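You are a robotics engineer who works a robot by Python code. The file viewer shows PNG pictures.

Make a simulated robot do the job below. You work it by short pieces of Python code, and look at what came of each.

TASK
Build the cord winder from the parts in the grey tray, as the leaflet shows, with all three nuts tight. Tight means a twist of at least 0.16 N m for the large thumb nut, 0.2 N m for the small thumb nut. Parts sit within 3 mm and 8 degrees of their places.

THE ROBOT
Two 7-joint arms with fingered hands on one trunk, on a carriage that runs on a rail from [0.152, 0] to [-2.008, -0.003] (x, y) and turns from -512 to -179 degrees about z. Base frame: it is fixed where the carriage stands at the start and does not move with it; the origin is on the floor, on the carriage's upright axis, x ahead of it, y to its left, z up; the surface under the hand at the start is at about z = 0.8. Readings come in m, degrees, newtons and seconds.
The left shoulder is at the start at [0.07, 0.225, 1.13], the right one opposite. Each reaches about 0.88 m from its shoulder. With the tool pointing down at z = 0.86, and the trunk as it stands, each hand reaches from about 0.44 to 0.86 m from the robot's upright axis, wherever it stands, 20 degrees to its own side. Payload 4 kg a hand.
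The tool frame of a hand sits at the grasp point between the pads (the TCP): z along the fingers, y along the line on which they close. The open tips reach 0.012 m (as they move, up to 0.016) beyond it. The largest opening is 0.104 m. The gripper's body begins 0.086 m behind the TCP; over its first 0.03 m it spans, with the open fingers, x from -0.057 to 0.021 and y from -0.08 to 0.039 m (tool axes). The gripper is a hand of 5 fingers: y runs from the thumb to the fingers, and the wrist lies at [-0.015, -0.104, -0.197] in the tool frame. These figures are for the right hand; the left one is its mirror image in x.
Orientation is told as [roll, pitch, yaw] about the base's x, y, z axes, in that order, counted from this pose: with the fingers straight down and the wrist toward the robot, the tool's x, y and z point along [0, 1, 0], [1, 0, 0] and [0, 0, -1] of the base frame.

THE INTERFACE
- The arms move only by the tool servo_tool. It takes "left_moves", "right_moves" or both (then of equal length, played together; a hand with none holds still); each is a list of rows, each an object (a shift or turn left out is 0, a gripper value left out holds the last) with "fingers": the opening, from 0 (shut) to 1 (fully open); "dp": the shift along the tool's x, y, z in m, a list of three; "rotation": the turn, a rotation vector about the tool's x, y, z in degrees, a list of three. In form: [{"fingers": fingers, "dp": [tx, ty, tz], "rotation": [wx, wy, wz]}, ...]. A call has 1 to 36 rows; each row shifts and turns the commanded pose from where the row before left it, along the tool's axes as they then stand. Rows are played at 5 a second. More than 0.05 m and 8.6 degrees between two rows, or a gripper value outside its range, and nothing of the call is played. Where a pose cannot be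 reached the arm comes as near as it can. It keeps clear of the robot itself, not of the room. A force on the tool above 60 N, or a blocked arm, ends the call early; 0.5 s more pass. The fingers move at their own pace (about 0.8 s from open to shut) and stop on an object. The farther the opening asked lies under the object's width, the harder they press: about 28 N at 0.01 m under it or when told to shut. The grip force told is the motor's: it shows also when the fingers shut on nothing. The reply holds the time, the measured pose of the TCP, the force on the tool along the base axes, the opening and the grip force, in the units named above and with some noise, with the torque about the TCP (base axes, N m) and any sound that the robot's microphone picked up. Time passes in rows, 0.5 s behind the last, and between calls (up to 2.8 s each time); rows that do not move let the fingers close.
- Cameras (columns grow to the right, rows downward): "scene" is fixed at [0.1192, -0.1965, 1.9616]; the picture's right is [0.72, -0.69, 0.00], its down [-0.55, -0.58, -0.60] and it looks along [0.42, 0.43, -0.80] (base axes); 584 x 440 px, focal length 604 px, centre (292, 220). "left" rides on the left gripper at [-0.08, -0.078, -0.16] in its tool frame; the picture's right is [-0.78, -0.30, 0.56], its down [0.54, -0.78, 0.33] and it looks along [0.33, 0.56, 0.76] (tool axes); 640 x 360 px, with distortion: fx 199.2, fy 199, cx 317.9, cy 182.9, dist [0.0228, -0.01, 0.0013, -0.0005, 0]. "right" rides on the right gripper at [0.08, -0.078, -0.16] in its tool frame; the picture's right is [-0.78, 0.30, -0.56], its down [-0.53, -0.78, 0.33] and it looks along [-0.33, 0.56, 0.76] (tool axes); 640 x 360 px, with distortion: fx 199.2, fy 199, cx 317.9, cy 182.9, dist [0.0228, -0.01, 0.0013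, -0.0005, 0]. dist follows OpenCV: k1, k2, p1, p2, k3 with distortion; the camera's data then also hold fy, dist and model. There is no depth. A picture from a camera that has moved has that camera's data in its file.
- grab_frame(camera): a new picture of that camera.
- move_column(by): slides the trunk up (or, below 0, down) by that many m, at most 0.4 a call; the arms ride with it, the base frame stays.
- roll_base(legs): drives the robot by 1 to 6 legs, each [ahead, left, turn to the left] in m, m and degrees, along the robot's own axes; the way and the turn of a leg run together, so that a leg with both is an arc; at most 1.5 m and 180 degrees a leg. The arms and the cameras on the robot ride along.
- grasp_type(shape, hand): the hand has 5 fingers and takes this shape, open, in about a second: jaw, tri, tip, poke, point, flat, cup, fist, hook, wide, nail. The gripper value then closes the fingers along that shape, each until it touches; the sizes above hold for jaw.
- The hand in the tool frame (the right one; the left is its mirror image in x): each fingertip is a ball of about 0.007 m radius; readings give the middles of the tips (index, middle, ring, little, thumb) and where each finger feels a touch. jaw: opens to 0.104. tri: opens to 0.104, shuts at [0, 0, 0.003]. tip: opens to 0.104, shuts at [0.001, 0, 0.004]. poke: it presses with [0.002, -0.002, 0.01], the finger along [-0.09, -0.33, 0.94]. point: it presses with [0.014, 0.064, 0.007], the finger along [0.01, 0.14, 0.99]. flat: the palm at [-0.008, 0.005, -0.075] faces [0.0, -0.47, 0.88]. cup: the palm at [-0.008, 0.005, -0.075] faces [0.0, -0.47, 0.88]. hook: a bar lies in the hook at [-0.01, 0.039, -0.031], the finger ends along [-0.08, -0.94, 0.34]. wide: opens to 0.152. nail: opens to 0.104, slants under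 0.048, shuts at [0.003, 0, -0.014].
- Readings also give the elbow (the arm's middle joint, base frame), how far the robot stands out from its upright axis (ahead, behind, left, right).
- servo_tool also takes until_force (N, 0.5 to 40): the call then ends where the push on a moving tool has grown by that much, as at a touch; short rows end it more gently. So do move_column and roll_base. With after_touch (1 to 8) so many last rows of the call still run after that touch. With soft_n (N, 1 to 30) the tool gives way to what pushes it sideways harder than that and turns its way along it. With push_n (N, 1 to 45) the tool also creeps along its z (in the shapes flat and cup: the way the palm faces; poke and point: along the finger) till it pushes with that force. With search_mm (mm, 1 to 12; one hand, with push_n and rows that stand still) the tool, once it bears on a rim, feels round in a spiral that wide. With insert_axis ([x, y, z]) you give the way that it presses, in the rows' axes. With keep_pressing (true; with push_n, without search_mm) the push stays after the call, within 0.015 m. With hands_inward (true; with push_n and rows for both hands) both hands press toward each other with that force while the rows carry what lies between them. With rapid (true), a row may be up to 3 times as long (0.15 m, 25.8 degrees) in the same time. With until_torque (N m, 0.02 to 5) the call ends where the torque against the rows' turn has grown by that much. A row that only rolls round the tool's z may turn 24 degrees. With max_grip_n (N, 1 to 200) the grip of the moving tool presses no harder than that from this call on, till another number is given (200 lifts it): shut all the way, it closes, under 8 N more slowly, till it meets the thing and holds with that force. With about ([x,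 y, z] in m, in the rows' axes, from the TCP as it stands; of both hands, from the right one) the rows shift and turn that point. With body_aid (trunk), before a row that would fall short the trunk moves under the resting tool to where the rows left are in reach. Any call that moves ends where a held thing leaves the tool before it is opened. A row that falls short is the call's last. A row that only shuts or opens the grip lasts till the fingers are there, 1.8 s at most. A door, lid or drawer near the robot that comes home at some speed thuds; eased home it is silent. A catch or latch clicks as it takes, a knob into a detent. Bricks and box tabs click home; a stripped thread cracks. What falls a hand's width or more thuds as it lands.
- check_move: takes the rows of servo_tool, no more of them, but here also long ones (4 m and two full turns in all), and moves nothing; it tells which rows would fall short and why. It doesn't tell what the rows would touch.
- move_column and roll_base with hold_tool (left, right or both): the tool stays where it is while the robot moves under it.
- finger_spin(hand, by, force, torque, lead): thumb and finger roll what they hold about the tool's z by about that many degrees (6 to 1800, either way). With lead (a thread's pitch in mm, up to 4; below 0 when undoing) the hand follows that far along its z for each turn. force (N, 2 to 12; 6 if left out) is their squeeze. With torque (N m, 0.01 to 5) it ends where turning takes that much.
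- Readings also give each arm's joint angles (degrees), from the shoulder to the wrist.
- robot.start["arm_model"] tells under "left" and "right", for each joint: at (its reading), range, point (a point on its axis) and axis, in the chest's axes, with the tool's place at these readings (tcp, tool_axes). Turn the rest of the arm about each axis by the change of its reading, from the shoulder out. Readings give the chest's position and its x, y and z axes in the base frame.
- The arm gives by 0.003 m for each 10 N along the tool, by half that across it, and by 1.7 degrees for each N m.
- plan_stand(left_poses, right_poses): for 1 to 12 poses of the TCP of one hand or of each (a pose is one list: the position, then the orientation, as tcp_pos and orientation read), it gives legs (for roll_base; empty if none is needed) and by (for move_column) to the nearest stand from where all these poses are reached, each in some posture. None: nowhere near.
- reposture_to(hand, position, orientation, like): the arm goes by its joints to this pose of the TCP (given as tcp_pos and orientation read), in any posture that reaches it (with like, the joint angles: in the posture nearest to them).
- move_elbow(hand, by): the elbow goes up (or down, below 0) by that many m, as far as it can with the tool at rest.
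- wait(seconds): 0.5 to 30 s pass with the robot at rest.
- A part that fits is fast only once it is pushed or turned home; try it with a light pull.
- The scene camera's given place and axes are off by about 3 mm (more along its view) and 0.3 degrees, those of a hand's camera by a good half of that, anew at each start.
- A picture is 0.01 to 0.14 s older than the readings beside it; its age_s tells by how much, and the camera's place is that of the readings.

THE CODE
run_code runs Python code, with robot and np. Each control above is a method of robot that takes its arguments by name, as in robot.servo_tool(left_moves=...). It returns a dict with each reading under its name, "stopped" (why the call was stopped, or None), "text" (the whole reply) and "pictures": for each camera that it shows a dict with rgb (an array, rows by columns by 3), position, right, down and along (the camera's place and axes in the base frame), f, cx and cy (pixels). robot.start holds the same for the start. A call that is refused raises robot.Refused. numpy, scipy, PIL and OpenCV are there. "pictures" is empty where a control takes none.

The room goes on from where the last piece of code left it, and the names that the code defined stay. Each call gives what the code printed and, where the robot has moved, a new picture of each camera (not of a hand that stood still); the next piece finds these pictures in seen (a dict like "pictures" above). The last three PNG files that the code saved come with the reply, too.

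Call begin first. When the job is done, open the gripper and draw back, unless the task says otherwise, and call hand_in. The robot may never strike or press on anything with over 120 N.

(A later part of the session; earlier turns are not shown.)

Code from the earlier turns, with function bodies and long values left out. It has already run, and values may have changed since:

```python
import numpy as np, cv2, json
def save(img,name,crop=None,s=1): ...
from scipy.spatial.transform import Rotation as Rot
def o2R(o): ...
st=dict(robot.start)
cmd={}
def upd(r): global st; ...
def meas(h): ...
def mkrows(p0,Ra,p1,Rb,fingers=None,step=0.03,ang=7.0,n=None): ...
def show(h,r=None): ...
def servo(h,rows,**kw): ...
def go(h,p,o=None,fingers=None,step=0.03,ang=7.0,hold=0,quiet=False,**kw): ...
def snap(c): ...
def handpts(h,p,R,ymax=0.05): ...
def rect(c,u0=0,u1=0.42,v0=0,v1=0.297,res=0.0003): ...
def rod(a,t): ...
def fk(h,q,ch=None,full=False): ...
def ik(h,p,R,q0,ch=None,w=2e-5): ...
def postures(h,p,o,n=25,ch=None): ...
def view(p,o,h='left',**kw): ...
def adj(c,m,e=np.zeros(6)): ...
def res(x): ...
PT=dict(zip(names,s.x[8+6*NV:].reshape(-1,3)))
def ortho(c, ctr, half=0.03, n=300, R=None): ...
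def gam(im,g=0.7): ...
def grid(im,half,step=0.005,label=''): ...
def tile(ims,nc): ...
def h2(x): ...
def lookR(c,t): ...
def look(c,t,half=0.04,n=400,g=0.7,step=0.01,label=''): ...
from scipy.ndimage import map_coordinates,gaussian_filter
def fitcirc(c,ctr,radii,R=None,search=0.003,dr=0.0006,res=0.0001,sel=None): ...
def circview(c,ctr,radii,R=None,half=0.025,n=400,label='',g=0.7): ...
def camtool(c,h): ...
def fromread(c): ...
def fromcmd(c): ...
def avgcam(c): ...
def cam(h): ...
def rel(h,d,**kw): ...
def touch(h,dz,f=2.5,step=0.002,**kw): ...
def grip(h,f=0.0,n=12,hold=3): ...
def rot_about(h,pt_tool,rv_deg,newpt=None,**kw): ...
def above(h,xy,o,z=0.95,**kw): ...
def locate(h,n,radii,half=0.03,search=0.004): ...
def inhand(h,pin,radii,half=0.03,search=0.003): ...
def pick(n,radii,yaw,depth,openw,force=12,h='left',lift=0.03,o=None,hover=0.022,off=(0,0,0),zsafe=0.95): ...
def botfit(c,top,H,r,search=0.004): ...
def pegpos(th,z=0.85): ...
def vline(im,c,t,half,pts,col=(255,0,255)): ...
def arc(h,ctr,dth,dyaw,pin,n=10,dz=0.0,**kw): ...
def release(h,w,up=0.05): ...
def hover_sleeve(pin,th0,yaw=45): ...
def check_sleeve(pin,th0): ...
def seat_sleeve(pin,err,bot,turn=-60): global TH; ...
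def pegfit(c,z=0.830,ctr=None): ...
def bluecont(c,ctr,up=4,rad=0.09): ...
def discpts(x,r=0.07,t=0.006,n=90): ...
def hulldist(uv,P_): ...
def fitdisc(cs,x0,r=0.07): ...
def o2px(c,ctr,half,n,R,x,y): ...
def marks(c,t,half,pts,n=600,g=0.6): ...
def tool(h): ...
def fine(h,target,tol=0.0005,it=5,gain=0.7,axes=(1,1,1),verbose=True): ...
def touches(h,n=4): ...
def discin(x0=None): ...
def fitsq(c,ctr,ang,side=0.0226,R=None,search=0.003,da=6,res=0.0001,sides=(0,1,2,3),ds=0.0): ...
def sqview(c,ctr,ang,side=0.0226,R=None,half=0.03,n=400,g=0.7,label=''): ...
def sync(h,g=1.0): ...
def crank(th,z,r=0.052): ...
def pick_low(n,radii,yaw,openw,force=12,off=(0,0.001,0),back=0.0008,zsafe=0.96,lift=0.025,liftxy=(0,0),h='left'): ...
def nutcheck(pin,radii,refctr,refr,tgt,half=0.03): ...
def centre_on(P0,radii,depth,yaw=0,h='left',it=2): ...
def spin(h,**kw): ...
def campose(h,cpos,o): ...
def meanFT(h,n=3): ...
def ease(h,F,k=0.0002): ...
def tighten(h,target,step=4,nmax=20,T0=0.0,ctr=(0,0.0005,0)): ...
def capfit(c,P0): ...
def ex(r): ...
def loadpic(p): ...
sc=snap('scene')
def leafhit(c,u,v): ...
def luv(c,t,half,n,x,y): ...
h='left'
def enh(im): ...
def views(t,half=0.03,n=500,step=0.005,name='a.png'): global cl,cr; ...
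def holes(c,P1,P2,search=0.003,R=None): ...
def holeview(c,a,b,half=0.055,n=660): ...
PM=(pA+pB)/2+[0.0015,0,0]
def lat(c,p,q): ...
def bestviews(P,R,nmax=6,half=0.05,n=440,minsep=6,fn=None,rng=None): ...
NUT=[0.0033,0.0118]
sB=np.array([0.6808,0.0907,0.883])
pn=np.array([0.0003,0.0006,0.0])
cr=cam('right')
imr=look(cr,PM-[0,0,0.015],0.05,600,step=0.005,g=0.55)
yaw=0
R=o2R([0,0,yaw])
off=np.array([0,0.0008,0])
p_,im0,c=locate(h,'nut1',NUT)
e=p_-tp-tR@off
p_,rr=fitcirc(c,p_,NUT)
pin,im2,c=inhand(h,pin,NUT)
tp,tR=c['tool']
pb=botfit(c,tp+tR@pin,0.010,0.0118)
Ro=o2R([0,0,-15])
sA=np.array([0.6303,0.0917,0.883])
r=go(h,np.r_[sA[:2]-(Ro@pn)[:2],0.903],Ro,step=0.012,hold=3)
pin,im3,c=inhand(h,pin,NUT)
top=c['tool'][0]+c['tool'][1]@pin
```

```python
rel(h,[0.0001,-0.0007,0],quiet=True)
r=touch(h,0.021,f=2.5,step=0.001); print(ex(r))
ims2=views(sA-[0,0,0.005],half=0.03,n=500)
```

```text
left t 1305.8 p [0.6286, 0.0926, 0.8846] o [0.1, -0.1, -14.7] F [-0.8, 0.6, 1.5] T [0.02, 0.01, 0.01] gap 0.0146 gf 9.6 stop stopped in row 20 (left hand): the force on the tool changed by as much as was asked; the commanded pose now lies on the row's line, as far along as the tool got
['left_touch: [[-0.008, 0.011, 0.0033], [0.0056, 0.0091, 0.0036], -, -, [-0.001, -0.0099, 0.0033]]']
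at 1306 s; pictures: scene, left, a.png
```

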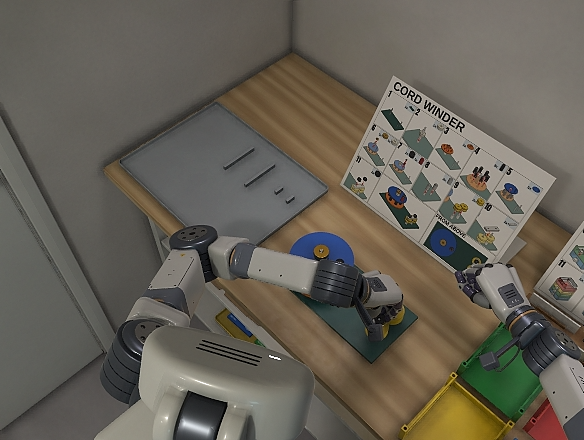

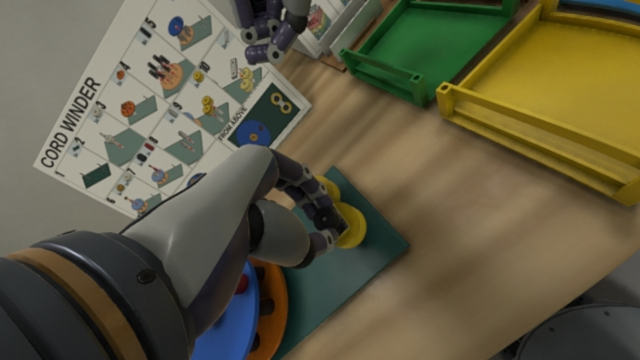

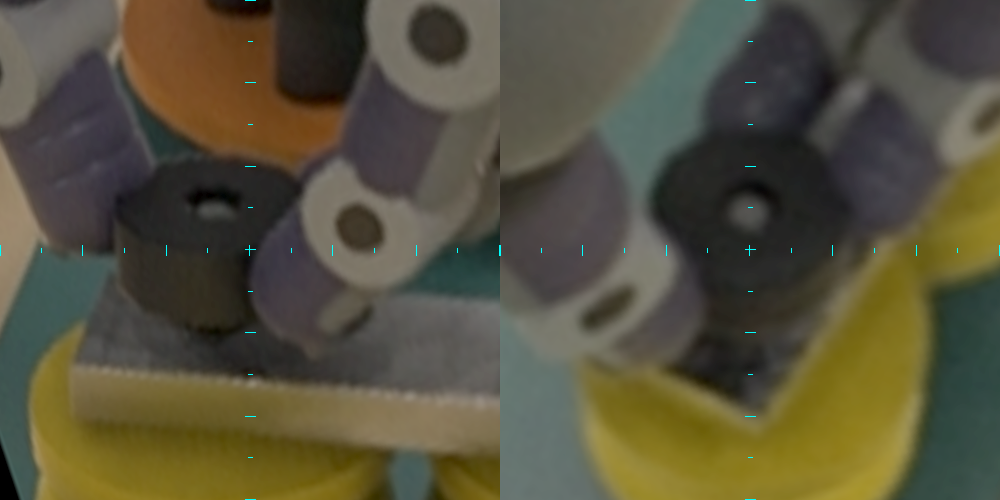

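```python
r=servo(h,[{'rotation':[0,0,8]}]*10+[{}],push_n=2,until_torque=0.12,about=[0.0,0.0012,0]); show(h,r); cmd[h]=meas(h); print(ex(r),st['left_joint angles'])
r=servo(h,[{'fingers':0.036/0.104}]+[{}]*3); show(h,r); cmd[h]=meas(h)
rel(h,[0,0,0.035],step=0.01,quiet=True)
go(h,np.r_[sA[:2],0.925],[0,0,-40],quiet=True)
upd(robot.grasp_type(shape='tip',hand='left'))
go(h,np.r_[sA[:2],0.91],[0,0,-40],fingers=0.036/0.104,hold=5)
NC=[cam('right')]
c,p_,rr=centre_on(np.r_[sA[:2],0.8858],NUT,0.001,yaw=-40)
r=spin(h,by=360,lead=1.0,torque=0.22)
NC.append(cam('right'))
save(tile([circview(c,p_,rr,half=0.025,n=440)]+[look(x,sA-[0,0,0.007],0.025,440,step=0.005,g=0.55) for x in NC[-2:]],3),'a.png')
```

```text
left t 1308.3 p [0.6317, 0.0921, 0.8829] o [0.4, -0.5, -95.2] F [2.8, -2.1, 2.3] T [0.01, -0.03, 0.0] gap 0.015 gf 10.1 stop None
['left_touch: [[-0.0084, 0.0119, 0.0041], [0.0063, 0.0087, 0.0043], -, -, [-0.0018, -0.0093, 0.0028]]'] [57.6, 39.0, -53.1, 102.3, 92.9, -80.3, -41.6]
left t 1310.6 p [0.6317, 0.0921, 0.8829] o [0.4, -0.5, -95.2] F [-0.3, -0.3, 0.1] T [0.03, 0.01, -0.02] gap 0.0356 gf 0.1 stop None
left t 1316.4 p [0.6302, 0.0927, 0.9106] o [-0.1, 0.3, -39.9] F [0.3, -0.6, -0.3] T [0.02, 0.0, -0.01] gap 0.036 gf 0.1 stop None
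sync [-0.4  1.4  0.4]
centre err [  1.8   0.1 -13.1] [ -0.1   0.3 -39.9]
centre err [-0.1 -0.   2.4] [ -0.1   0.3 -39.8]
final [-0.1 -0.1 -2.3]
left t 1343.2 p [0.6311, 0.093, 0.8823] o [-0.1, 0.3, -39.9] F [0.0, -1.1, 0.4] T [-0.02, 0.02, 0.01] gap 0.0297 gf 0.1 stop None
['fingers rolled: 358.0', 'strokes: 10']
at 1343 s; pictures: scene, left, a.png
```

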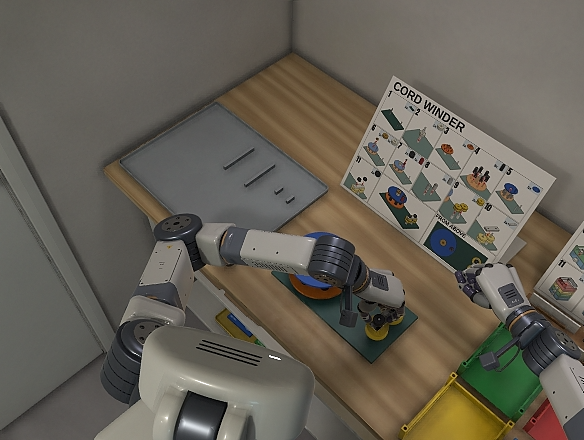

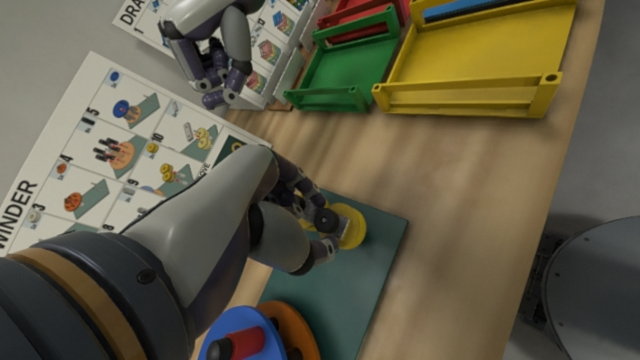

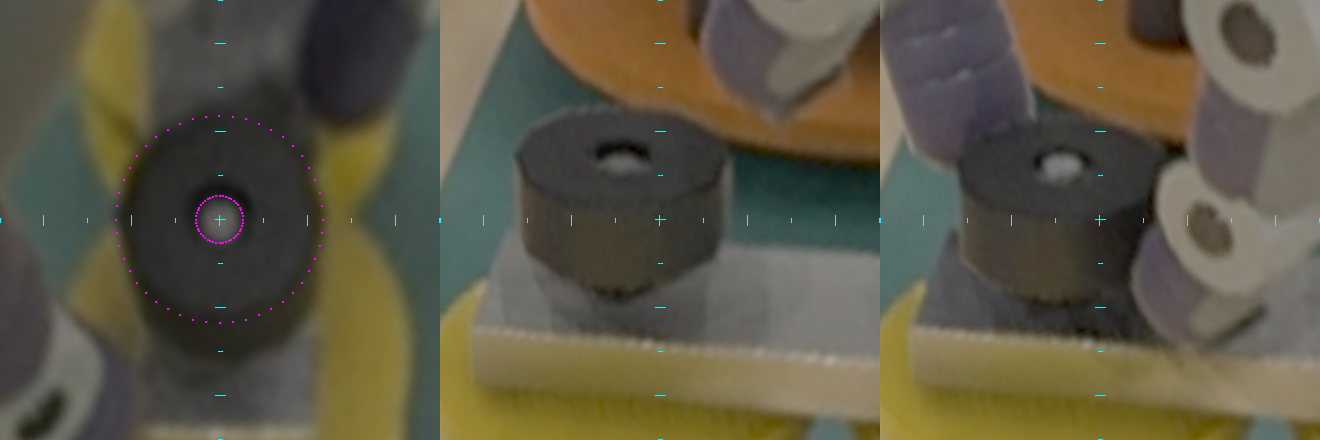

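```python
for i in range(2):
    r=spin(h,by=900,lead=1.0,torque=0.22); NC.append(cam('right'))
    if r['stopped']: break
servo(h,[{'fingers':0.036/0.104}]+[{}]*2); cmd[h]=meas(h)
rel(h,[0,0,0.055],step=0.012,hold=2)
ims=views(PM-[0,0,0.015],half=0.05,n=600)
```

```text
left t 1397.8 p [0.6331, 0.0802, 0.8828] o [-0.2, -0.1, 158.0] F [-0.9, 0.3, -0.5] T [0.04, 0.02, 0.01] gap 0.0287 gf 0.1 stop None
['fingers rolled: 900.0', 'strokes: 22']
left t 1438.6 p [0.6206, 0.0774, 0.89] o [0.3, -0.6, 167.9] F [-0.7, -0.2, 0.1] T [-0.01, 0.0, -0.04] gap 0.0 gf 19.9 stop the grip shut on nothing
['fingers rolled: 158.0', 'strokes: 4', 'stopped: the grip shut on nothing']
left t 1441.7 p [0.6205, 0.0788, 0.9441] o [0.4, -0.4, 167.9] F [0.2, 0.1, -0.2] T [-0.02, 0.02, -0.01] gap 0.0349 gf 0.1 stop None
at 1442 s; pictures: scene, left, a.png
```

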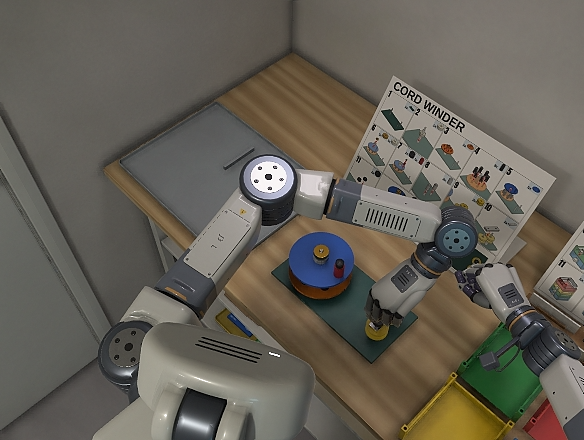

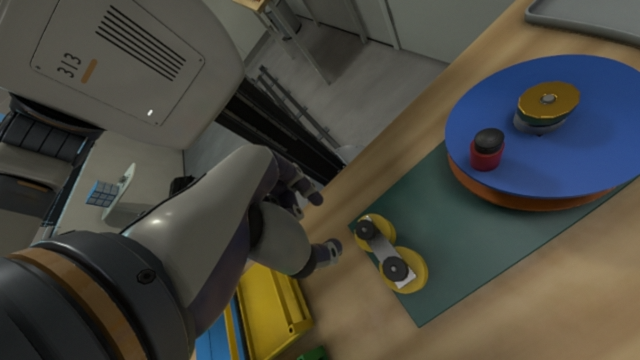

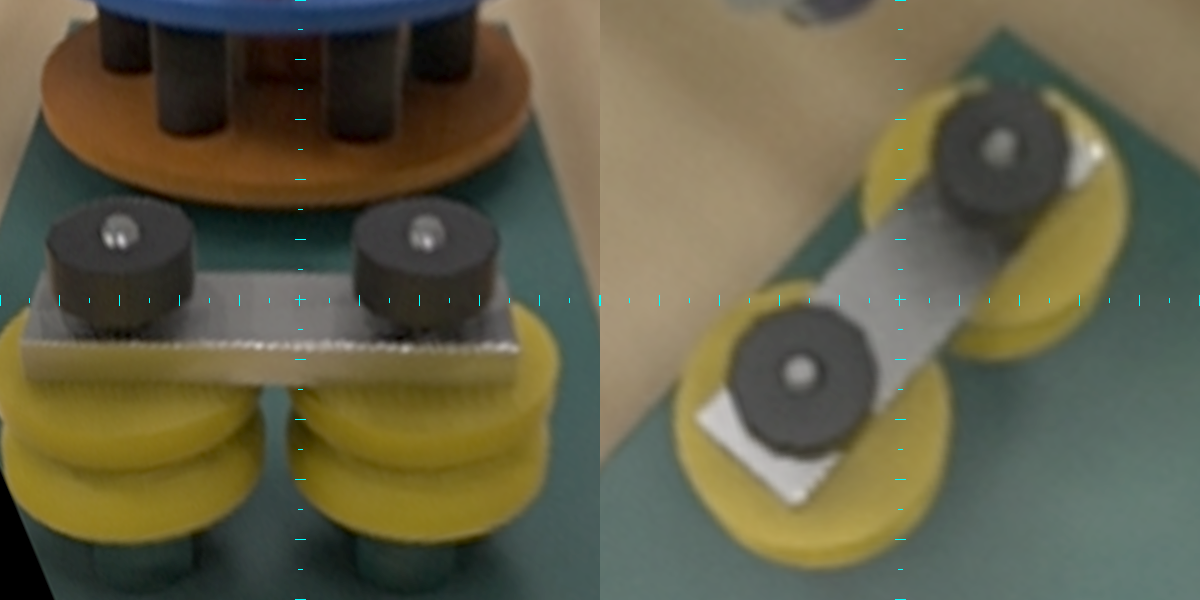

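```python
print(st['left_joint angles'],st['left_elbow'])
s1=snap('scene'); d=np.abs(gaussian_filter(s1['rgb'].astype(float)-sc['rgb'].astype(float),(1,1,0))).max(-1)
save(tile([s1['rgb'],np.repeat(np.clip(d*5,0,255).astype(np.uint8)[...,None],3,-1)],2),'a.png')
p0,Ra=cmd[h]; rows=mkrows(p0,Ra,np.array([0.63,0.09,0.97]),Ra)+[{'rotation':[0,0,-8]}]*19
print(robot.check_move(left_moves=rows)['text'])
```

```text
[97.9, 17.1, -100.3, 77.0, 127.4, -109.2, -130.0] [0.5406, 0.3033, 1.1719]
every row is in reach
left fingertips at the last pose, as now bent (base frame): [[0.649, 0.074, 0.965], [0.633, 0.1, 1.016], [0.641, 0.114, 1.025], [0.647, 0.124, 1.031], [0.61, 0.107, 0.966]]
at 1442 s; pictures: scene, a.png
```

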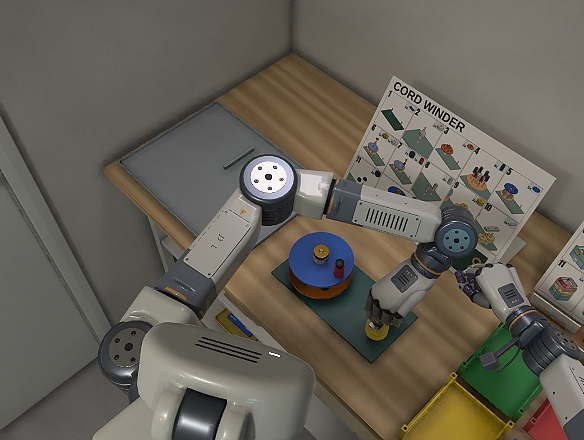

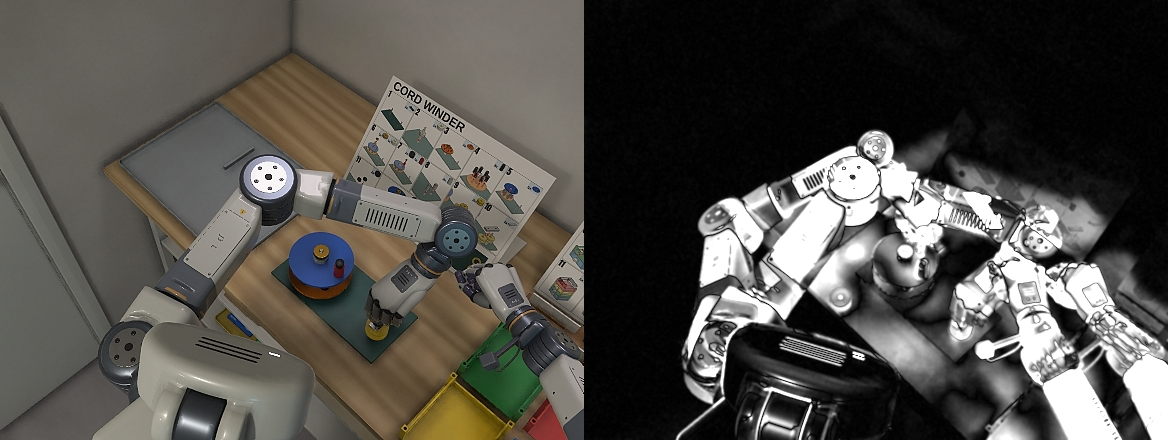

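```python
r=servo(h,rows+[{}]*2); cmd[h]=meas(h); show(h,r); print(st['left_joint angles'])
upd(robot.grasp_type(shape='tri',hand='left'))
go(h,np.r_[sA[:2],0.93],[0,0,-35],fingers=0.037/0.104,hold=4,step=0.015)
c,p_,rr=centre_on(np.r_[sA[:2],0.8815],NUT,0.0015,yaw=-35)
F0,T0_=meanFT(h,4); print('zero',F0,T0_)
cr=cam('right')
save(tile([circview(c,p_,rr,half=0.03,n=500),look(cr,sA-[0,0,0.007],0.035,500,step=0.005,g=0.55)],2),'a.png')
```

```text
left t 1446.2 p [0.6286, 0.0911, 0.969] o [-0.7, 0.3, -40.1] F [0.0, -0.1, -0.3] T [0.01, 0.0, -0.02] gap 0.0349 gf 0.1 stop None
[128.2, 41.5, -128.4, 121.9, 82.8, -36.4, 44.5]
left t 1449.0 p [0.6325, 0.0906, 0.9314] o [0.4, -0.2, -35.1] F [-0.2, -1.0, -0.1] T [0.02, 0.02, 0.0] gap 0.0376 gf 0.0 stop None
sync [ 2.3 -1.   1.9]
centre err [  1.5   1.2 -10.7] [ -0.2   0.3 -35.1]
centre err [-0.1 -0.6  1.2] [ -0.2   0.3 -35.1]
final [-0.5 -0.8 -1.5]
zero [-0.05   0.25  -0.175] [ 0.005   0.0175 -0.01  ]
at 1457 s; pictures: scene, left, a.png
```

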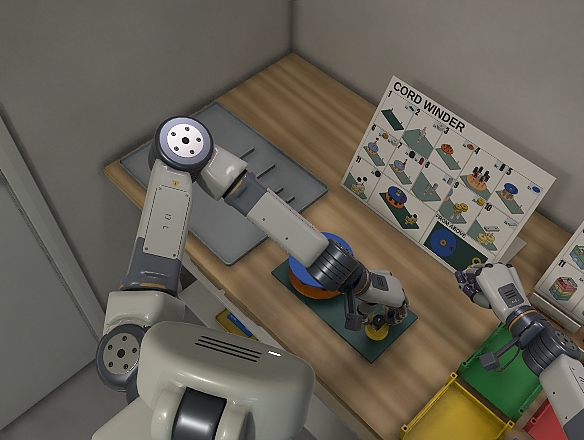

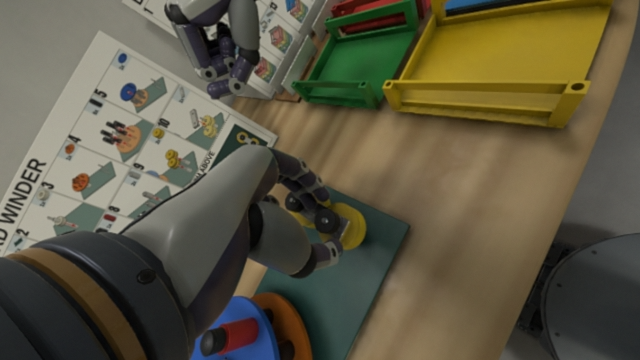

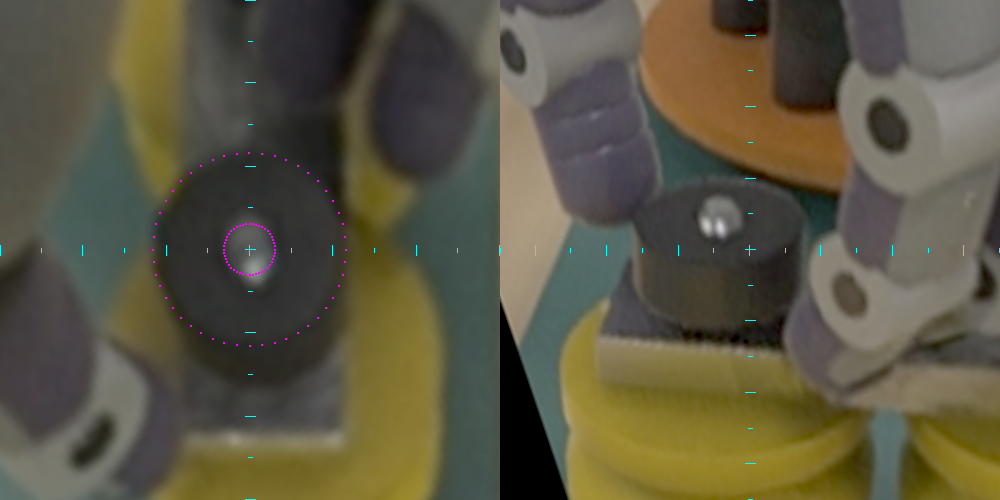

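```python
rel(h,(c['tool'][1]@np.array([-0.0003,-0.001,0]))*[1,1,0],quiet=True)
r=grip(h,0.0,22); F,T=meanFT(h); print(F,T)
if np.linalg.norm(F[:2])>2: ease(h,F); print(meanFT(h,2))
hist=tighten(h,0.28,step=3,nmax=16)
```

```text
left t 1459.7 p [0.6314, 0.0926, 0.8798] o [-0.1, 0.4, -35.0] F [-0.1, 0.6, 0.0] T [0.05, 0.05, 0.04] gap 0.0118 gf 15.5 stop None
[[-0.0088, 0.0146, 0.0037], [0.0082, 0.0126, 0.004], [0.0236, -0.0053, -0.0637], [0.0356, -0.0061, -0.07], [0.0005, -0.0159, 0.003]] [('left_touch', [[-0.0086, 0.0097, 0.0036], [0.0045, 0.0085, 0.0044], None, None, [-0.0012, -0.0107, 0.0028]])]
[-0.1333  1.3333  0.2   ] [-0.0167  0.0133  0.01  ]
3 Tz 0.010 [0.3 0.7 0.4] 21.5 None []
6 Tz 0.020 [ 0.2  0.3 -0.6] 22.2 None []
9 Tz 0.090 [-0.8  0.8  0. ] 22.3 None []
12 Tz 0.120 [-0.4  0.  -0.4] 21.8 None []
15 Tz 0.190 [-0.5 -0.2  0.1] 22.3 None []
18 Tz 0.200 [-0.3 -0.2  0.2] 22.0 None []
21 Tz 0.230 [ 0.1 -1.5  0. ] 22.0 None []
24 Tz 0.230 [-0.5 -1.5  1.6] 22.0 None []
27 Tz 0.243 [-1.3 -0.5 -0.5] 21.9 None []
30 Tz 0.230 [-0.8 -0.7  0.5] 22.1 None []
33 Tz 0.250 [ 0.3 -2.5 -0.1] 22.2 None []
36 Tz 0.243 [ 0.1 -0.2 -0.4] 22.2 None []
39 Tz 0.210 [-0.5 -1.8  0.2] 21.6 None []
42 Tz 0.277 [-0.8 -0.3  0.2] 22.4 None []
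45 Tz 0.297 [-1.  -0.5  0.2] 21.8 None []
at 1497 s; pictures: scene, left
```

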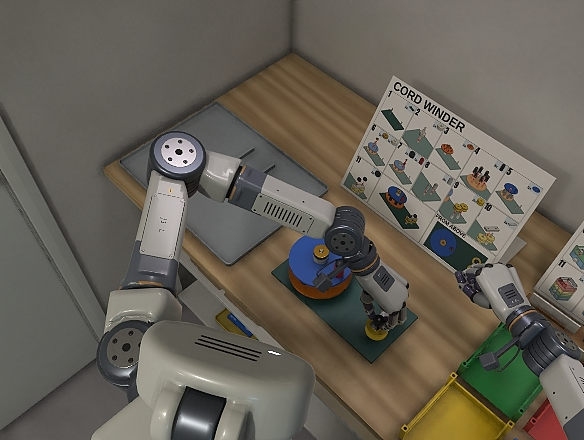

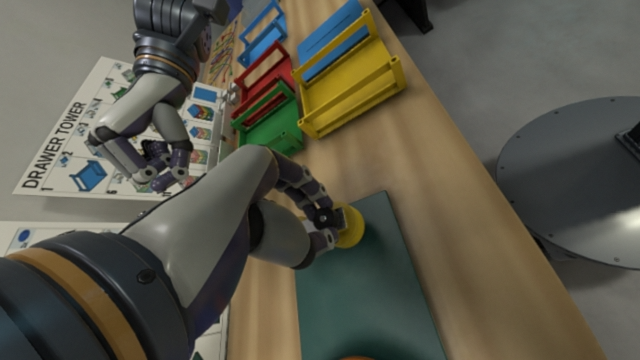

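```python
print('A',meanFT(h,6), st['left_touch'], st['left_fingertips'])
r=servo(h,[{'fingers':0.037/0.104}]+[{}]*3); cmd[h]=meas(h); print('zero',meanFT(h,4))
rel(h,[0,0,0.035],step=0.01,quiet=True)
go(h,np.r_[sB[:2],0.92],[0,0,-25],hold=3,step=0.015)
c,p_,rr=centre_on(np.r_[sB[:2],0.8815],NUT,0.0015,yaw=-25)
rel(h,(c['tool'][1]@np.array([0,-0.0005,0]))*[1,1,0],quiet=True)
r=grip(h,0.0,22); F,T=meanFT(h); print(F,T)
if np.linalg.norm(F[:2])>2: ease(h,F); print(meanFT(h,2))
hist=tighten(h,0.28,step=3,nmax=18)
print('B',meanFT(h,6))
```

```text
A (array([-0.5833, -0.0833,  0.0333]), array([-0.02  , -0.0133,  0.28  ])) [[-0.006, 0.0109, 0.0044], [0.0062, 0.0094, 0.0043], None, None, [0.0, -0.0106, 0.0024]] [[-0.0077, 0.0152, 0.0035], [0.0088, 0.0124, 0.004], [0.0251, -0.0046, -0.0657], [0.0365, -0.0051, -0.0707], [-0.0017, -0.0152, 0.0026]]
zero (array([0.675, 0.325, 0.025]), array([-0.    , -0.015 , -0.0025]))
left t 1509.8 p [0.6797, 0.092, 0.9184] o [0.2, 0.0, -24.9] F [-0.2, 0.0, 1.1] T [0.0, 0.01, 0.0] gap 0.0378 gf 0.1 stop None
sync [-0.3  0.7 -0.9]
centre err [  0.2   1.4 -11.9] [  0.3  -0.  -24.9]
centre err [-0.1  0.3  1.5] [  0.2  -0.  -24.9]
final [ 0.3 -0.3 -1.5]
left t 1516.2 p [0.6801, 0.0927, 0.8804] o [0.2, 0.0, -25.0] F [1.9, -0.4, 0.6] T [-0.01, -0.06, 0.0] gap 0.0138 gf 15.2 stop None
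[[-0.0087, 0.0135, 0.0047], [0.0082, 0.0125, 0.0024], [0.0254, -0.0067, -0.0628], [0.0357, -0.0071, -0.0683], [0.0004, -0.0172, 0.0037]] [('left_touch', [[-0.0076, 0.0084, 0.0053], [0.0062, 0.0077, 0.0033], None, None, [-0.001, -0.0129, 0.0028]])]
[ 2.1333 -0.1333  0.7   ] [-0.04   -0.02   -0.0233]
(array([-1.3, -1.3, -0.1]), array([-0.035, -0.03 , -0.04 ]))
3 Tz 0.010 [0.6 1.4 0.4] 15.9 None []
6 Tz 0.030 [-0.6  0.8 -0.6] 15.3 None []
9 Tz 0.080 [-0.1  0.   0. ] 21.7 None []
12 Tz 0.130 [ 0.8 -0.7  0.7] 21.9 None []
15 Tz 0.200 [ 5.   0.6 -1.2] 21.6 None []
18 Tz 0.210 [ 2.3  0.6 -0.5] 22.4 None []
21 Tz 0.180 [-0.7 -0.8  0.4] 22.0 None []
24 Tz 0.060 [-2.7 -2.2 -0.4] 22.4 None []
27 Tz 0.090 [-1.8 -2.2  0. ] 22.2 None []
30 Tz 0.150 [-0.6 -2.   0.3] 21.9 None []
33 Tz 0.180 [-1.9 -1.9  1.2] 22.2 None []
36 Tz 0.220 [-1.4 -3.8  0. ] 22.1 None []
39 Tz 0.140 [ 0.7 -3.1  0. ] 22.4 None []
42 Tz 0.190 [-2.1  0.1 -0.1] 21.7 None []
45 Tz 0.140 [-2.8 -1.4  1.1] 21.8 None []
48 Tz 0.150 [ 0.2 -0.5  0.2] 22.2 None []
51 Tz 0.180 [ 1.7 -0.8  0.1] 21.8 None []
54 Tz 0.223 [ 1.6 -1.5 -0.3] 22.3 None []
B (array([ 1.8167, -1.7333, -0.1833]), array([-0.035 ,  0.025 ,  0.2733]))
at 1555 s; pictures: scene, left
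```

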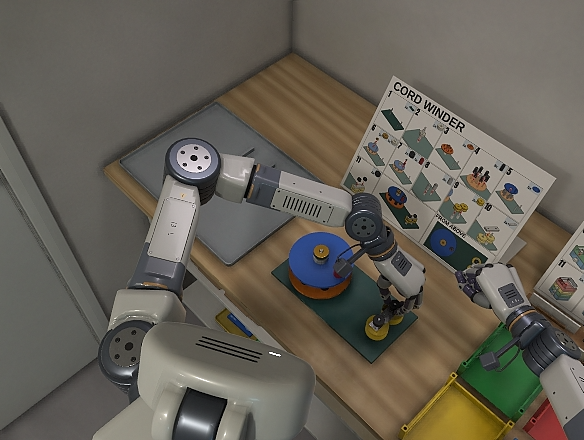

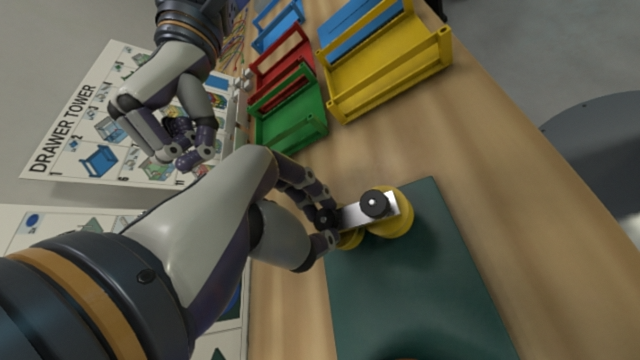

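```python
print(st['left_touch'], st['left_fingertips'])
r=servo(h,[{'fingers':0.037/0.104}]+[{}]*3); cmd[h]=meas(h); print('zero',meanFT(h,4))
rel(h,[0,0,0.03],step=0.01,quiet=True)
go(h,np.r_[sB[:2],0.91],[0,0,-35],hold=3,step=0.015)
c,p_,rr=centre_on(np.r_[sB[:2],0.8815],NUT,0.0012,yaw=-35); cb0=c
rel(h,(c['tool'][1]@np.array([0,-0.0007,0]))*[1,1,0],quiet=True)
r=grip(h,0.0,27,hold=6); F,T=meanFT(h); print(F,T,st['left_finger_force'])
if np.linalg.norm(F[:2])>2: ease(h,F,k=0.00012); print(meanFT(h,2))
hist=tighten(h,0.28,step=2.5,nmax=14)
print('B',meanFT(h,6), st['left_touch'])
```

```text
[[-0.0089, 0.0079, 0.0038], [0.0059, 0.0087, 0.0031], None, None, [-0.0002, -0.0118, 0.0018]] [[-0.0114, 0.0122, 0.0046], [0.0093, 0.0106, 0.0035], [0.0254, -0.0045, -0.0656], [0.0368, -0.0053, -0.0712], [-0.0026, -0.0168, 0.0018]]
zero (array([0.25 , 0.075, 0.425]), array([0.015 , 0.0025, 0.    ]))
left t 1563.2 p [0.683, 0.0895, 0.9104] o [0.2, 0.0, -35.4] F [0.3, -0.2, -0.5] T [0.01, 0.0, 0.0] gap 0.0392 gf 0.1 stop None
sync [ 1.7 -0.3  0.1]
centre err [  0.6   1.3 -11. ] [  0.2   0.1 -34.8]
centre err [ 0.4 -0.1  0.8] [  0.1   0.2 -34.9]
final [ 0.3  0.4 -0.7]
left t 1570.0 p [0.6808, 0.0933, 0.8796] o [0.0, 0.2, -34.9] F [-0.5, 1.8, -0.5] T [-0.04, -0.03, -0.03] gap 0.0121 gf 26.9 stop None
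[[-0.0077, 0.0139, 0.0037], [0.0114, 0.0082, 0.0022], [0.025, -0.0054, -0.0648], [0.0363, -0.006, -0.0701], [0.0009, -0.0157, 0.0021]] [('left_touch', [[-0.0067, 0.0098, 0.0038], [0.0052, 0.0058, 0.0042], None, None, [-0.0012, -0.0119, 0.0024]])]
[0.5333 3.5333 0.2333] [-0.0167  0.     -0.0567] 27.0
(array([ 1.35,  5.85, -0.15]), array([ 0.  , -0.06,  0.07]))
2.5 Tz 0.140 [2.4 7.6 0.8] 27.4 None []
5.0 Tz 0.020 [1.6 4.7 2.1] 26.9 None []
7.5 Tz -0.060 [2.3 3.1 0.9] 27.1 None []
10.0 Tz -0.130 [1.8 1.1 1.9] 27.0 None []
12.5 Tz -0.100 [2.3 2.8 2.5] 27.0 None []
15.0 Tz -0.080 [ 2.3 -0.4  2.4] 27.0 None []
17.5 Tz -0.110 [1.  0.7 3. ] 26.7 None []
20.0 Tz -0.070 [3.6 0.3 3.3] 27.0 None []
22.5 Tz -0.040 [2.6 0.  2.7] 26.7 None []
25.0 Tz 0.010 [ 3.2 -1.3  1.6] 26.6 None []
27.5 Tz 0.140 [ 4.4 -0.3  1.1] 26.9 None []
30.0 Tz 0.210 [2.7 0.3 2.2] 26.7 None []
32.5 Tz 0.220 [ 2.3 -0.7  3.4] 27.0 None []
35.0 Tz 0.260 [ 4.  -1.8  2.1] 26.8 None []
B (array([ 7.7833, -2.95  ,  0.9833]), array([-0.0983, -0.0183,  0.125 ])) [[-0.0105, 0.0121, 0.006], None, None, None, [-0.0022, -0.007, 0.0013]]
at 1602 s; pictures: scene, left
```

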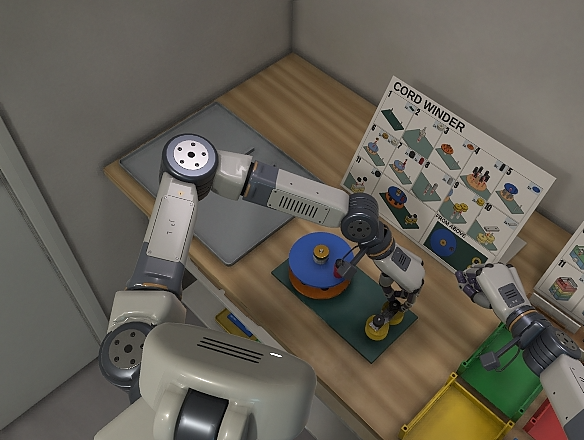

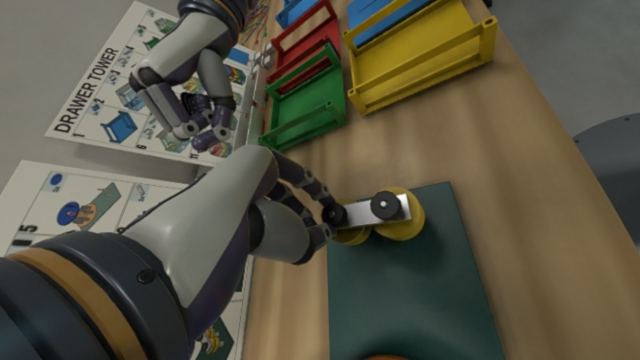

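```python
r=servo(h,[{'fingers':0.040/0.104}]+[{}]*3,max_grip_n=20); cmd[h]=meas(h); show(h,r); print(ex(r))
rel(h,[0,0,0.035],step=0.01,hold=2)
go(h,np.r_[sB[:2],0.915],[0,0,-35],hold=3,step=0.015); print(st['left_fingertips'])
ims=views(PM-[0,0,0.015],half=0.05,n=600)
c,p_,rr=centre_on(np.r_[sB[:2],0.8815],NUT,0.0012,yaw=-35); cb1=c
def polyang(c,p,r=0.0118):
    # phase of the 12-sided rim, from the far half of its outline
    im=np.sqrt(ortho(c,p,0.016,320).astype(float).mean(-1)); G=np.hypot(gaussian_filter(im,3,order=(1,0)),gaussian_filter(im,3,order=(0,1)))
    return grid(enh(gam(ortho(c,p,0.016,480),0.5)),0.016,0.005,'')
p0_,_=fitcirc(cb0,np.r_[sB[:2],0.8815],NUT)
save(tile([polyang(cb0,p0_),polyang(cb1,p_)],2),'b.png')
```

```text
left t 1604.8 p [0.689, 0.096, 0.8832] o [-0.3, -0.4, -69.9] F [0.1, 0.6, -1.2] T [0.0, 0.03, 0.0] gap 0.0406 gf 0.0 stop None
[]
left t 1606.0 p [0.6846, 0.0962, 0.9161] o [-0.1, 0.4, -69.9] F [0.4, 0.0, 0.3] T [0.0, 0.02, 0.0] gap 0.0406 gf 0.1 stop None
left t 1607.7 p [0.6773, 0.0908, 0.9117] o [0.3, 0.3, -35.4] F [-0.9, -1.3, 0.0] T [0.01, 0.01, 0.0] gap 0.0406 gf 0.1 stop None
[[-0.0081, 0.0278, 0.0035], [0.0089, 0.0268, 0.0037], [0.0254, -0.0069, -0.0548], [0.0358, -0.0079, -0.0623], [0.0002, -0.0283, 0.0033]]
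sync [-2.9  0.  -3. ]
centre err [  1.2   2.5 -13.7] [  0.4   0.3 -34.9]
centre err [ 0.5 -1.5  2.8] [  0.3   0.3 -34.9]
final [-0.1 -0.3 -3.2]
at 1612 s; pictures: scene, left, a.png, b.png
```

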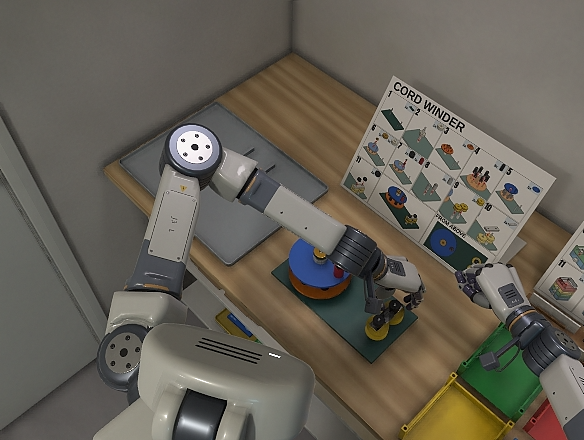

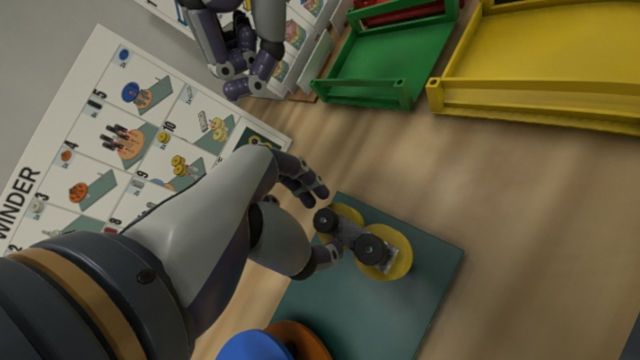

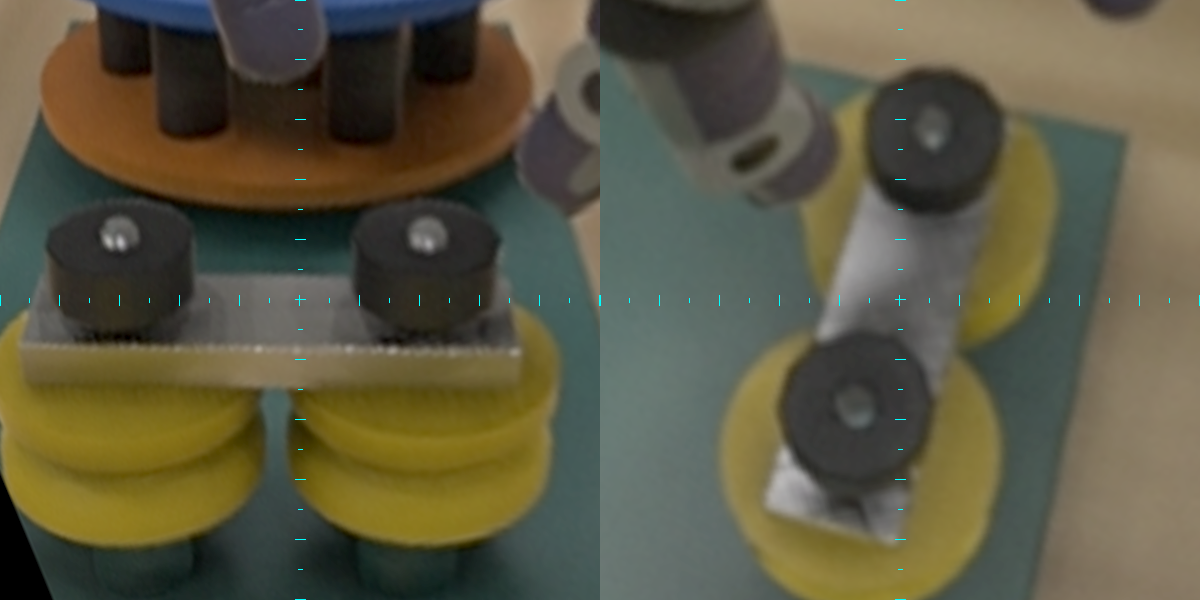

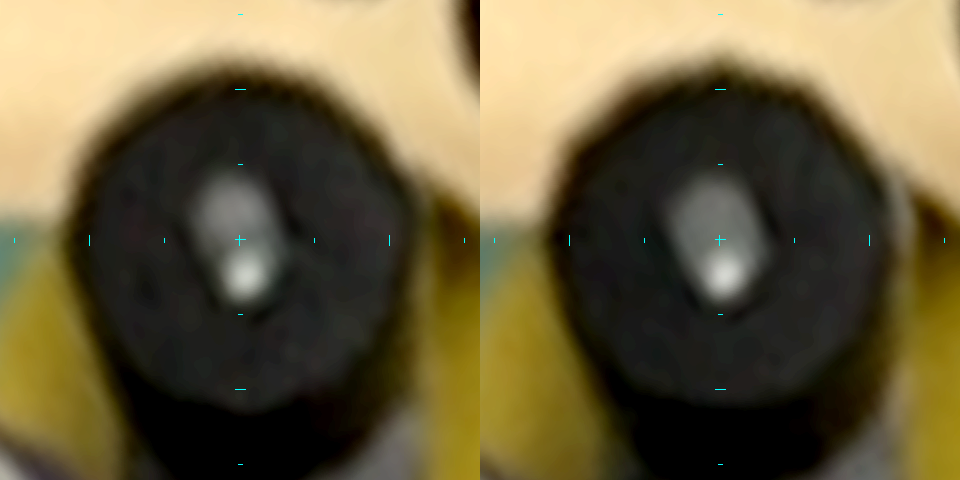

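```python
rel(h,(c['tool'][1]@np.array([-0.0004,-0.0008,0]))*[1,1,0]+[0,0,0.0012],quiet=True)
r=grip(h,0.0,20,hold=6); F,T=meanFT(h,2); print(F,T,st['left_finger_force'])
def twist(h,target,step=4,nmax=14,ctr=(0,0.0005,0)):
    for i in range(nmax):
        r=servo(h,[{'rotation':[0,0,step]}]+[{}]*3,about=list(ctr)); p0,Ra=cmd[h]; Rb=Ra@Rot.from_euler('z',step,degrees=True).as_matrix(); cmd[h]=(p0+Ra@ctr-Rb@ctr,Rb)
        F=np.array(r[h+'_ft_force']); Tz=r[h+'_ft_torque'][2]; tips=np.array(r[h+'_fingertips'])[[0,1,4],:2]
        if Tz>target-0.03: F,T=meanFT(h,3); Tz=T[2]
        print((i+1)*step,'Tz %.3f'%Tz,F.round(1),r[h+'_finger_force'],r['stopped'],(tips*1000).round(0).tolist(),[l for l in r['text'].split('\n') if 'sound' in l or 'crack' in l])
        if Tz>=target or r['stopped'] or np.linalg.norm(F[:2])>6 or sum(t is not None for t in (r.get(h+'_touch') or []))<3: break
        if np.linalg.norm(F[:2])>3: ease(h,F,k=0.00012)
    return Tz
Tz=twist(h,0.28)
print('B',meanFT(h,4), st['left_touch'])
```

```text
left t 1615.3 p [0.6794, 0.093, 0.879] o [0.1, 0.3, -34.8] F [-1.9, 2.1, -0.4] T [-0.02, 0.01, 0.05] gap 0.0131 gf 20.3 stop None
[[-0.0095, 0.0145, 0.0034], [0.0108, 0.0117, 0.0025], [0.0254, -0.0055, -0.065], [0.0367, -0.0062, -0.0705], [-0.0015, -0.0159, 0.0021]] [('left_touch', [[-0.0077, 0.0103, 0.0042], [0.0056, 0.0085, 0.0026], None, None, [0.0003, -0.0115, 0.0024]])]
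[-2.4   1.3  -0.05] [-0.01  -0.015  0.045] 20.2
4 Tz 0.090 [-3.2  0.4 -1.1] 20.1 None [[-8.0, 14.0], [11.0, 12.0], [-2.0, -16.0]] []
8 Tz 0.170 [ 1.   2.2 -0.2] 20.8 None [[-8.0, 14.0], [9.0, 11.0], [-1.0, -16.0]] []
12 Tz 0.120 [3.2 1.9 0.5] 20.1 None [[-8.0, 15.0], [8.0, 12.0], [4.0, -14.0]] []
16 Tz 0.060 [ 2.8  2.6 -0.2] 20.3 None [[-8.0, 15.0], [8.0, 12.0], [1.0, -15.0]] []
20 Tz 0.100 [ 3.5  1.5 -0.5] 20.0 None [[-9.0, 14.0], [8.0, 10.0], [-0.0, -15.0]] []
24 Tz 0.130 [ 4.1  2.1 -0.1] 19.6 None [[-9.0, 14.0], [9.0, 9.0], [-1.0, -15.0]] []
28 Tz 0.170 [2.9 3.2 0.3] 19.3 None [[-9.0, 16.0], [9.0, 9.0], [-2.0, -15.0]] []
32 Tz 0.130 [ 0.4  2.3 -0.5] 20.4 None [[-6.0, 16.0], [10.0, 10.0], [-2.0, -15.0]] []
36 Tz 0.170 [ 3.9 -1.1  0.2] 19.6 None [[-6.0, 16.0], [9.0, 9.0], [-2.0, -15.0]] []
40 Tz 0.120 [ 10.4 -11.   -0.1] 19.8 None [[-8.0, 10.0], [7.0, 8.0], [7.0, 4.0]] []
B (array([ 10.25 , -10.65 ,   0.725]), array([-0.0525, -0.03  ,  0.07  ])) [[-0.0065, 0.0059, 0.0051], None, None, None, [0.0052, 0.0024, 0.003]]
at 1635 s; pictures: scene, left
```

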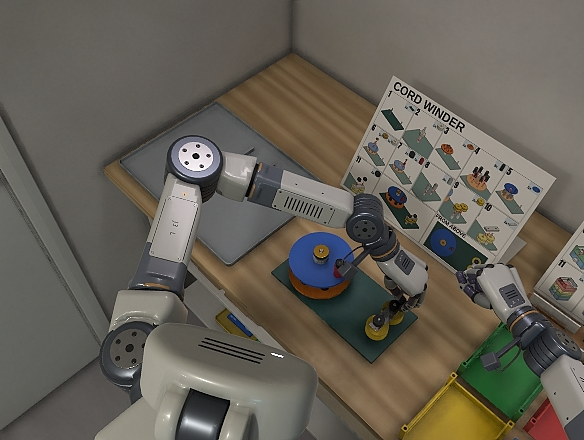

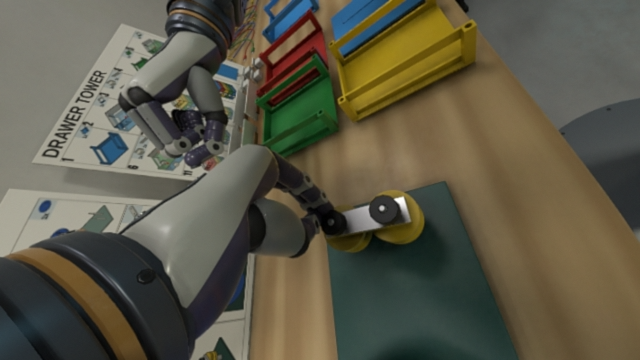

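```python
r=servo(h,[{'fingers':0.040/0.104}]+[{}]*3); show(h,r); print(ex(r)); sync(h,0.5)
rel(h,[0,0,0.04],step=0.01,hold=2)
crB0=cr
go(h,np.r_[sB[:2],0.915],[0,0,-35],hold=3,step=0.015)
def avgsnap(n=4):
    cs=[cam('right') for i in range(n)]; d=dict(cs[0]); d['rgb']=np.mean([x['rgb'] for x in cs],0).astype(np.uint8); return d
crB1=avgsnap()
TB=np.array([0.6757,0.0916,0.876])
def nutimg(c,t,n=480): 
    x=ortho(c,t,0.017,n,lookR(c,t)).astype(float); return np.clip((x-20)/(70-20)*220,0,255).astype(np.uint8)
save(tile([nutimg(crB0,TB),nutimg(crB1,TB)],2),'a.png')
```

```text
left t 1637.3 p [0.6867, 0.0894, 0.8828] o [0.3, -0.1, -74.5] F [-0.2, -0.4, 0.5] T [-0.01, -0.01, 0.03] gap 0.0421 gf 0.0 stop None
[]
sync [ 2.5 -4.4  3.1]
left t 1638.6 p [0.6825, 0.0929, 0.9196] o [0.0, 0.4, -74.6] F [0.0, 0.0, 0.7] T [-0.02, -0.01, -0.01] gap 0.0421 gf 0.2 stop None
left t 1640.7 p [0.6781, 0.0934, 0.9116] o [0.1, 0.2, -34.9] F [0.0, -0.3, -0.6] T [0.0, 0.01, 0.0] gap 0.0421 gf 0.0 stop None
at 1641 s; pictures: scene, left, a.png
```

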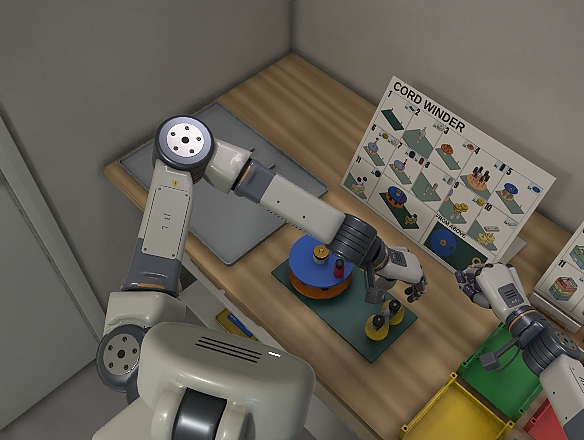

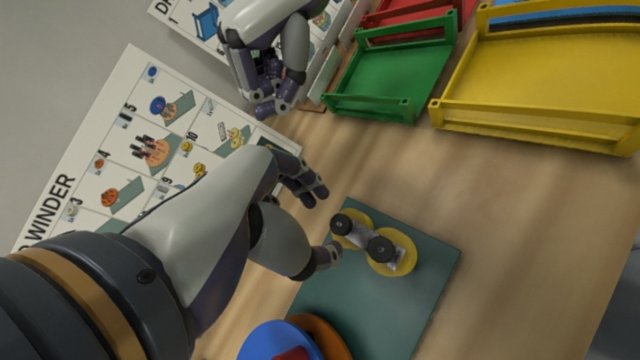

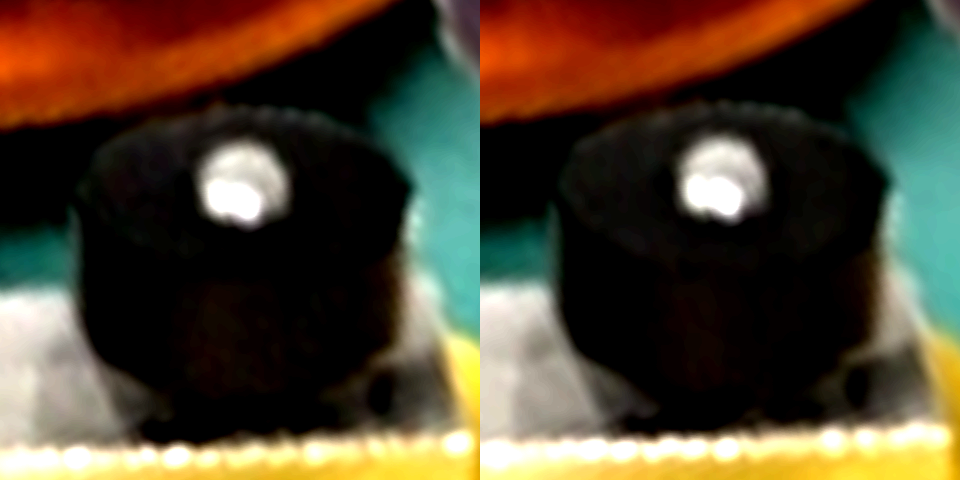

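```python
servo(h,[{'fingers':0.036/0.104}]+[{}]*2)
c,p_,rr=centre_on(np.r_[sB[:2],0.8815],NUT,0.0005,yaw=-35)
want=np.array([0.0005,0.001])
for i in range(4):
    c=cam(h); tp,tR=c['tool']; p_,rr=fitcirc(c,p_,NUT); q=(p_-tp)@tR; print((q*1000).round(1),rr)
    if np.linalg.norm(q[:2]-want)<0.0005: break
    rel(h,0.8*tR[:,:2]@(q[:2]-want)*[1,1,0],quiet=True,hold=2)
r=grip(h,0.0,22,hold=8); F,T=meanFT(h,2); print(F,T,st['left_finger_force'])
def twist(h,target,step=3,nmax=20,ctr=(0.0005,0.001,0)):
    ctr=np.array(ctr)
    for i in range(nmax):
        r=servo(h,[{'rotation':[0,0,step]}]+[{}]*2,about=list(ctr)); p0,Ra=cmd[h]; Rb=Ra@Rot.from_euler('z',step,degrees=True).as_matrix(); cmd[h]=(p0+Ra@ctr-Rb@ctr,Rb)
        F=np.array(r[h+'_ft_force']); Tz=r[h+'_ft_torque'][2]; tips=np.array(r[h+'_fingertips'])[[0,1,4],:2]
        if Tz>target-0.03: F,T=meanFT(h,3); Tz=T[2]
        print((i+1)*step,'Tz %.3f'%Tz,F.round(1),r[h+'_finger_force'],r['stopped'],(tips*1000).round(0).tolist(),[l for l in r['text'].split('\n') if 'sound' in l or 'crack' in l])
        if Tz>=target or (i>1 and Tz<0.0) or r['stopped'] or np.linalg.norm(F[:2])>6 or sum(t is not None for t in (r.get(h+'_touch') or []))<3: break
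    return Tz
Tz=twist(h,0.26)
print('B',meanFT(h,4), st['left_touch'])
```

```text
sync [-2.2  1.5 -2.4]
centre err [  1.    0.9 -11. ] [ -0.    0.3 -35. ]
centre err [-0.3 -0.4  0.4] [  0.    0.4 -35. ]
final [-0.4  0.  -0.3]
[-0.3  0.  -0.3] [0.0033, 0.0116]
[1.2 1.5 0.5] [0.0031, 0.0116]
[0.2 0.7 0.2] [0.0031, 0.0116]
left t 1649.6 p [0.6793, 0.0927, 0.8804] o [-0.1, 0.3, -34.9] F [-1.5, 1.4, -0.3] T [0.02, 0.01, 0.07] gap 0.0141 gf 21.8 stop None
[[-0.0088, 0.0142, 0.0036], [0.0098, 0.0116, 0.003], [0.0254, -0.0053, -0.0663], [0.0366, -0.0047, -0.0705], [-0.0008, -0.016, 0.0027]] [('left_touch', [[-0.0074, 0.0108, 0.0032], [0.0062, 0.0091, 0.0041], None, None, [-0.0003, -0.0111, 0.0032]])]
[-1.85  1.7  -0.25] [-0.04 -0.03  0.05] 22.1
3 Tz 0.130 [-2.3  2.5  0. ] 22.4 None [[-10.0, 13.0], [9.0, 12.0], [-1.0, -16.0]] []
6 Tz 0.030 [2.3 2.1 0.3] 21.9 None [[-10.0, 13.0], [8.0, 9.0], [4.0, -15.0]] []
9 Tz -0.020 [ 3.   2.5 -0.6] 22.1 None [[-9.0, 14.0], [8.0, 9.0], [1.0, -16.0]] []
B (array([2.3, 4.2, 0.2]), array([ 0.    , -0.0025, -0.0275])) [[-0.0008, 0.0115, 0.0032], [0.005, 0.0044, 0.0021], None, None, [-0.0022, -0.0097, 0.0034]]
at 1657 s; pictures: scene, left
```

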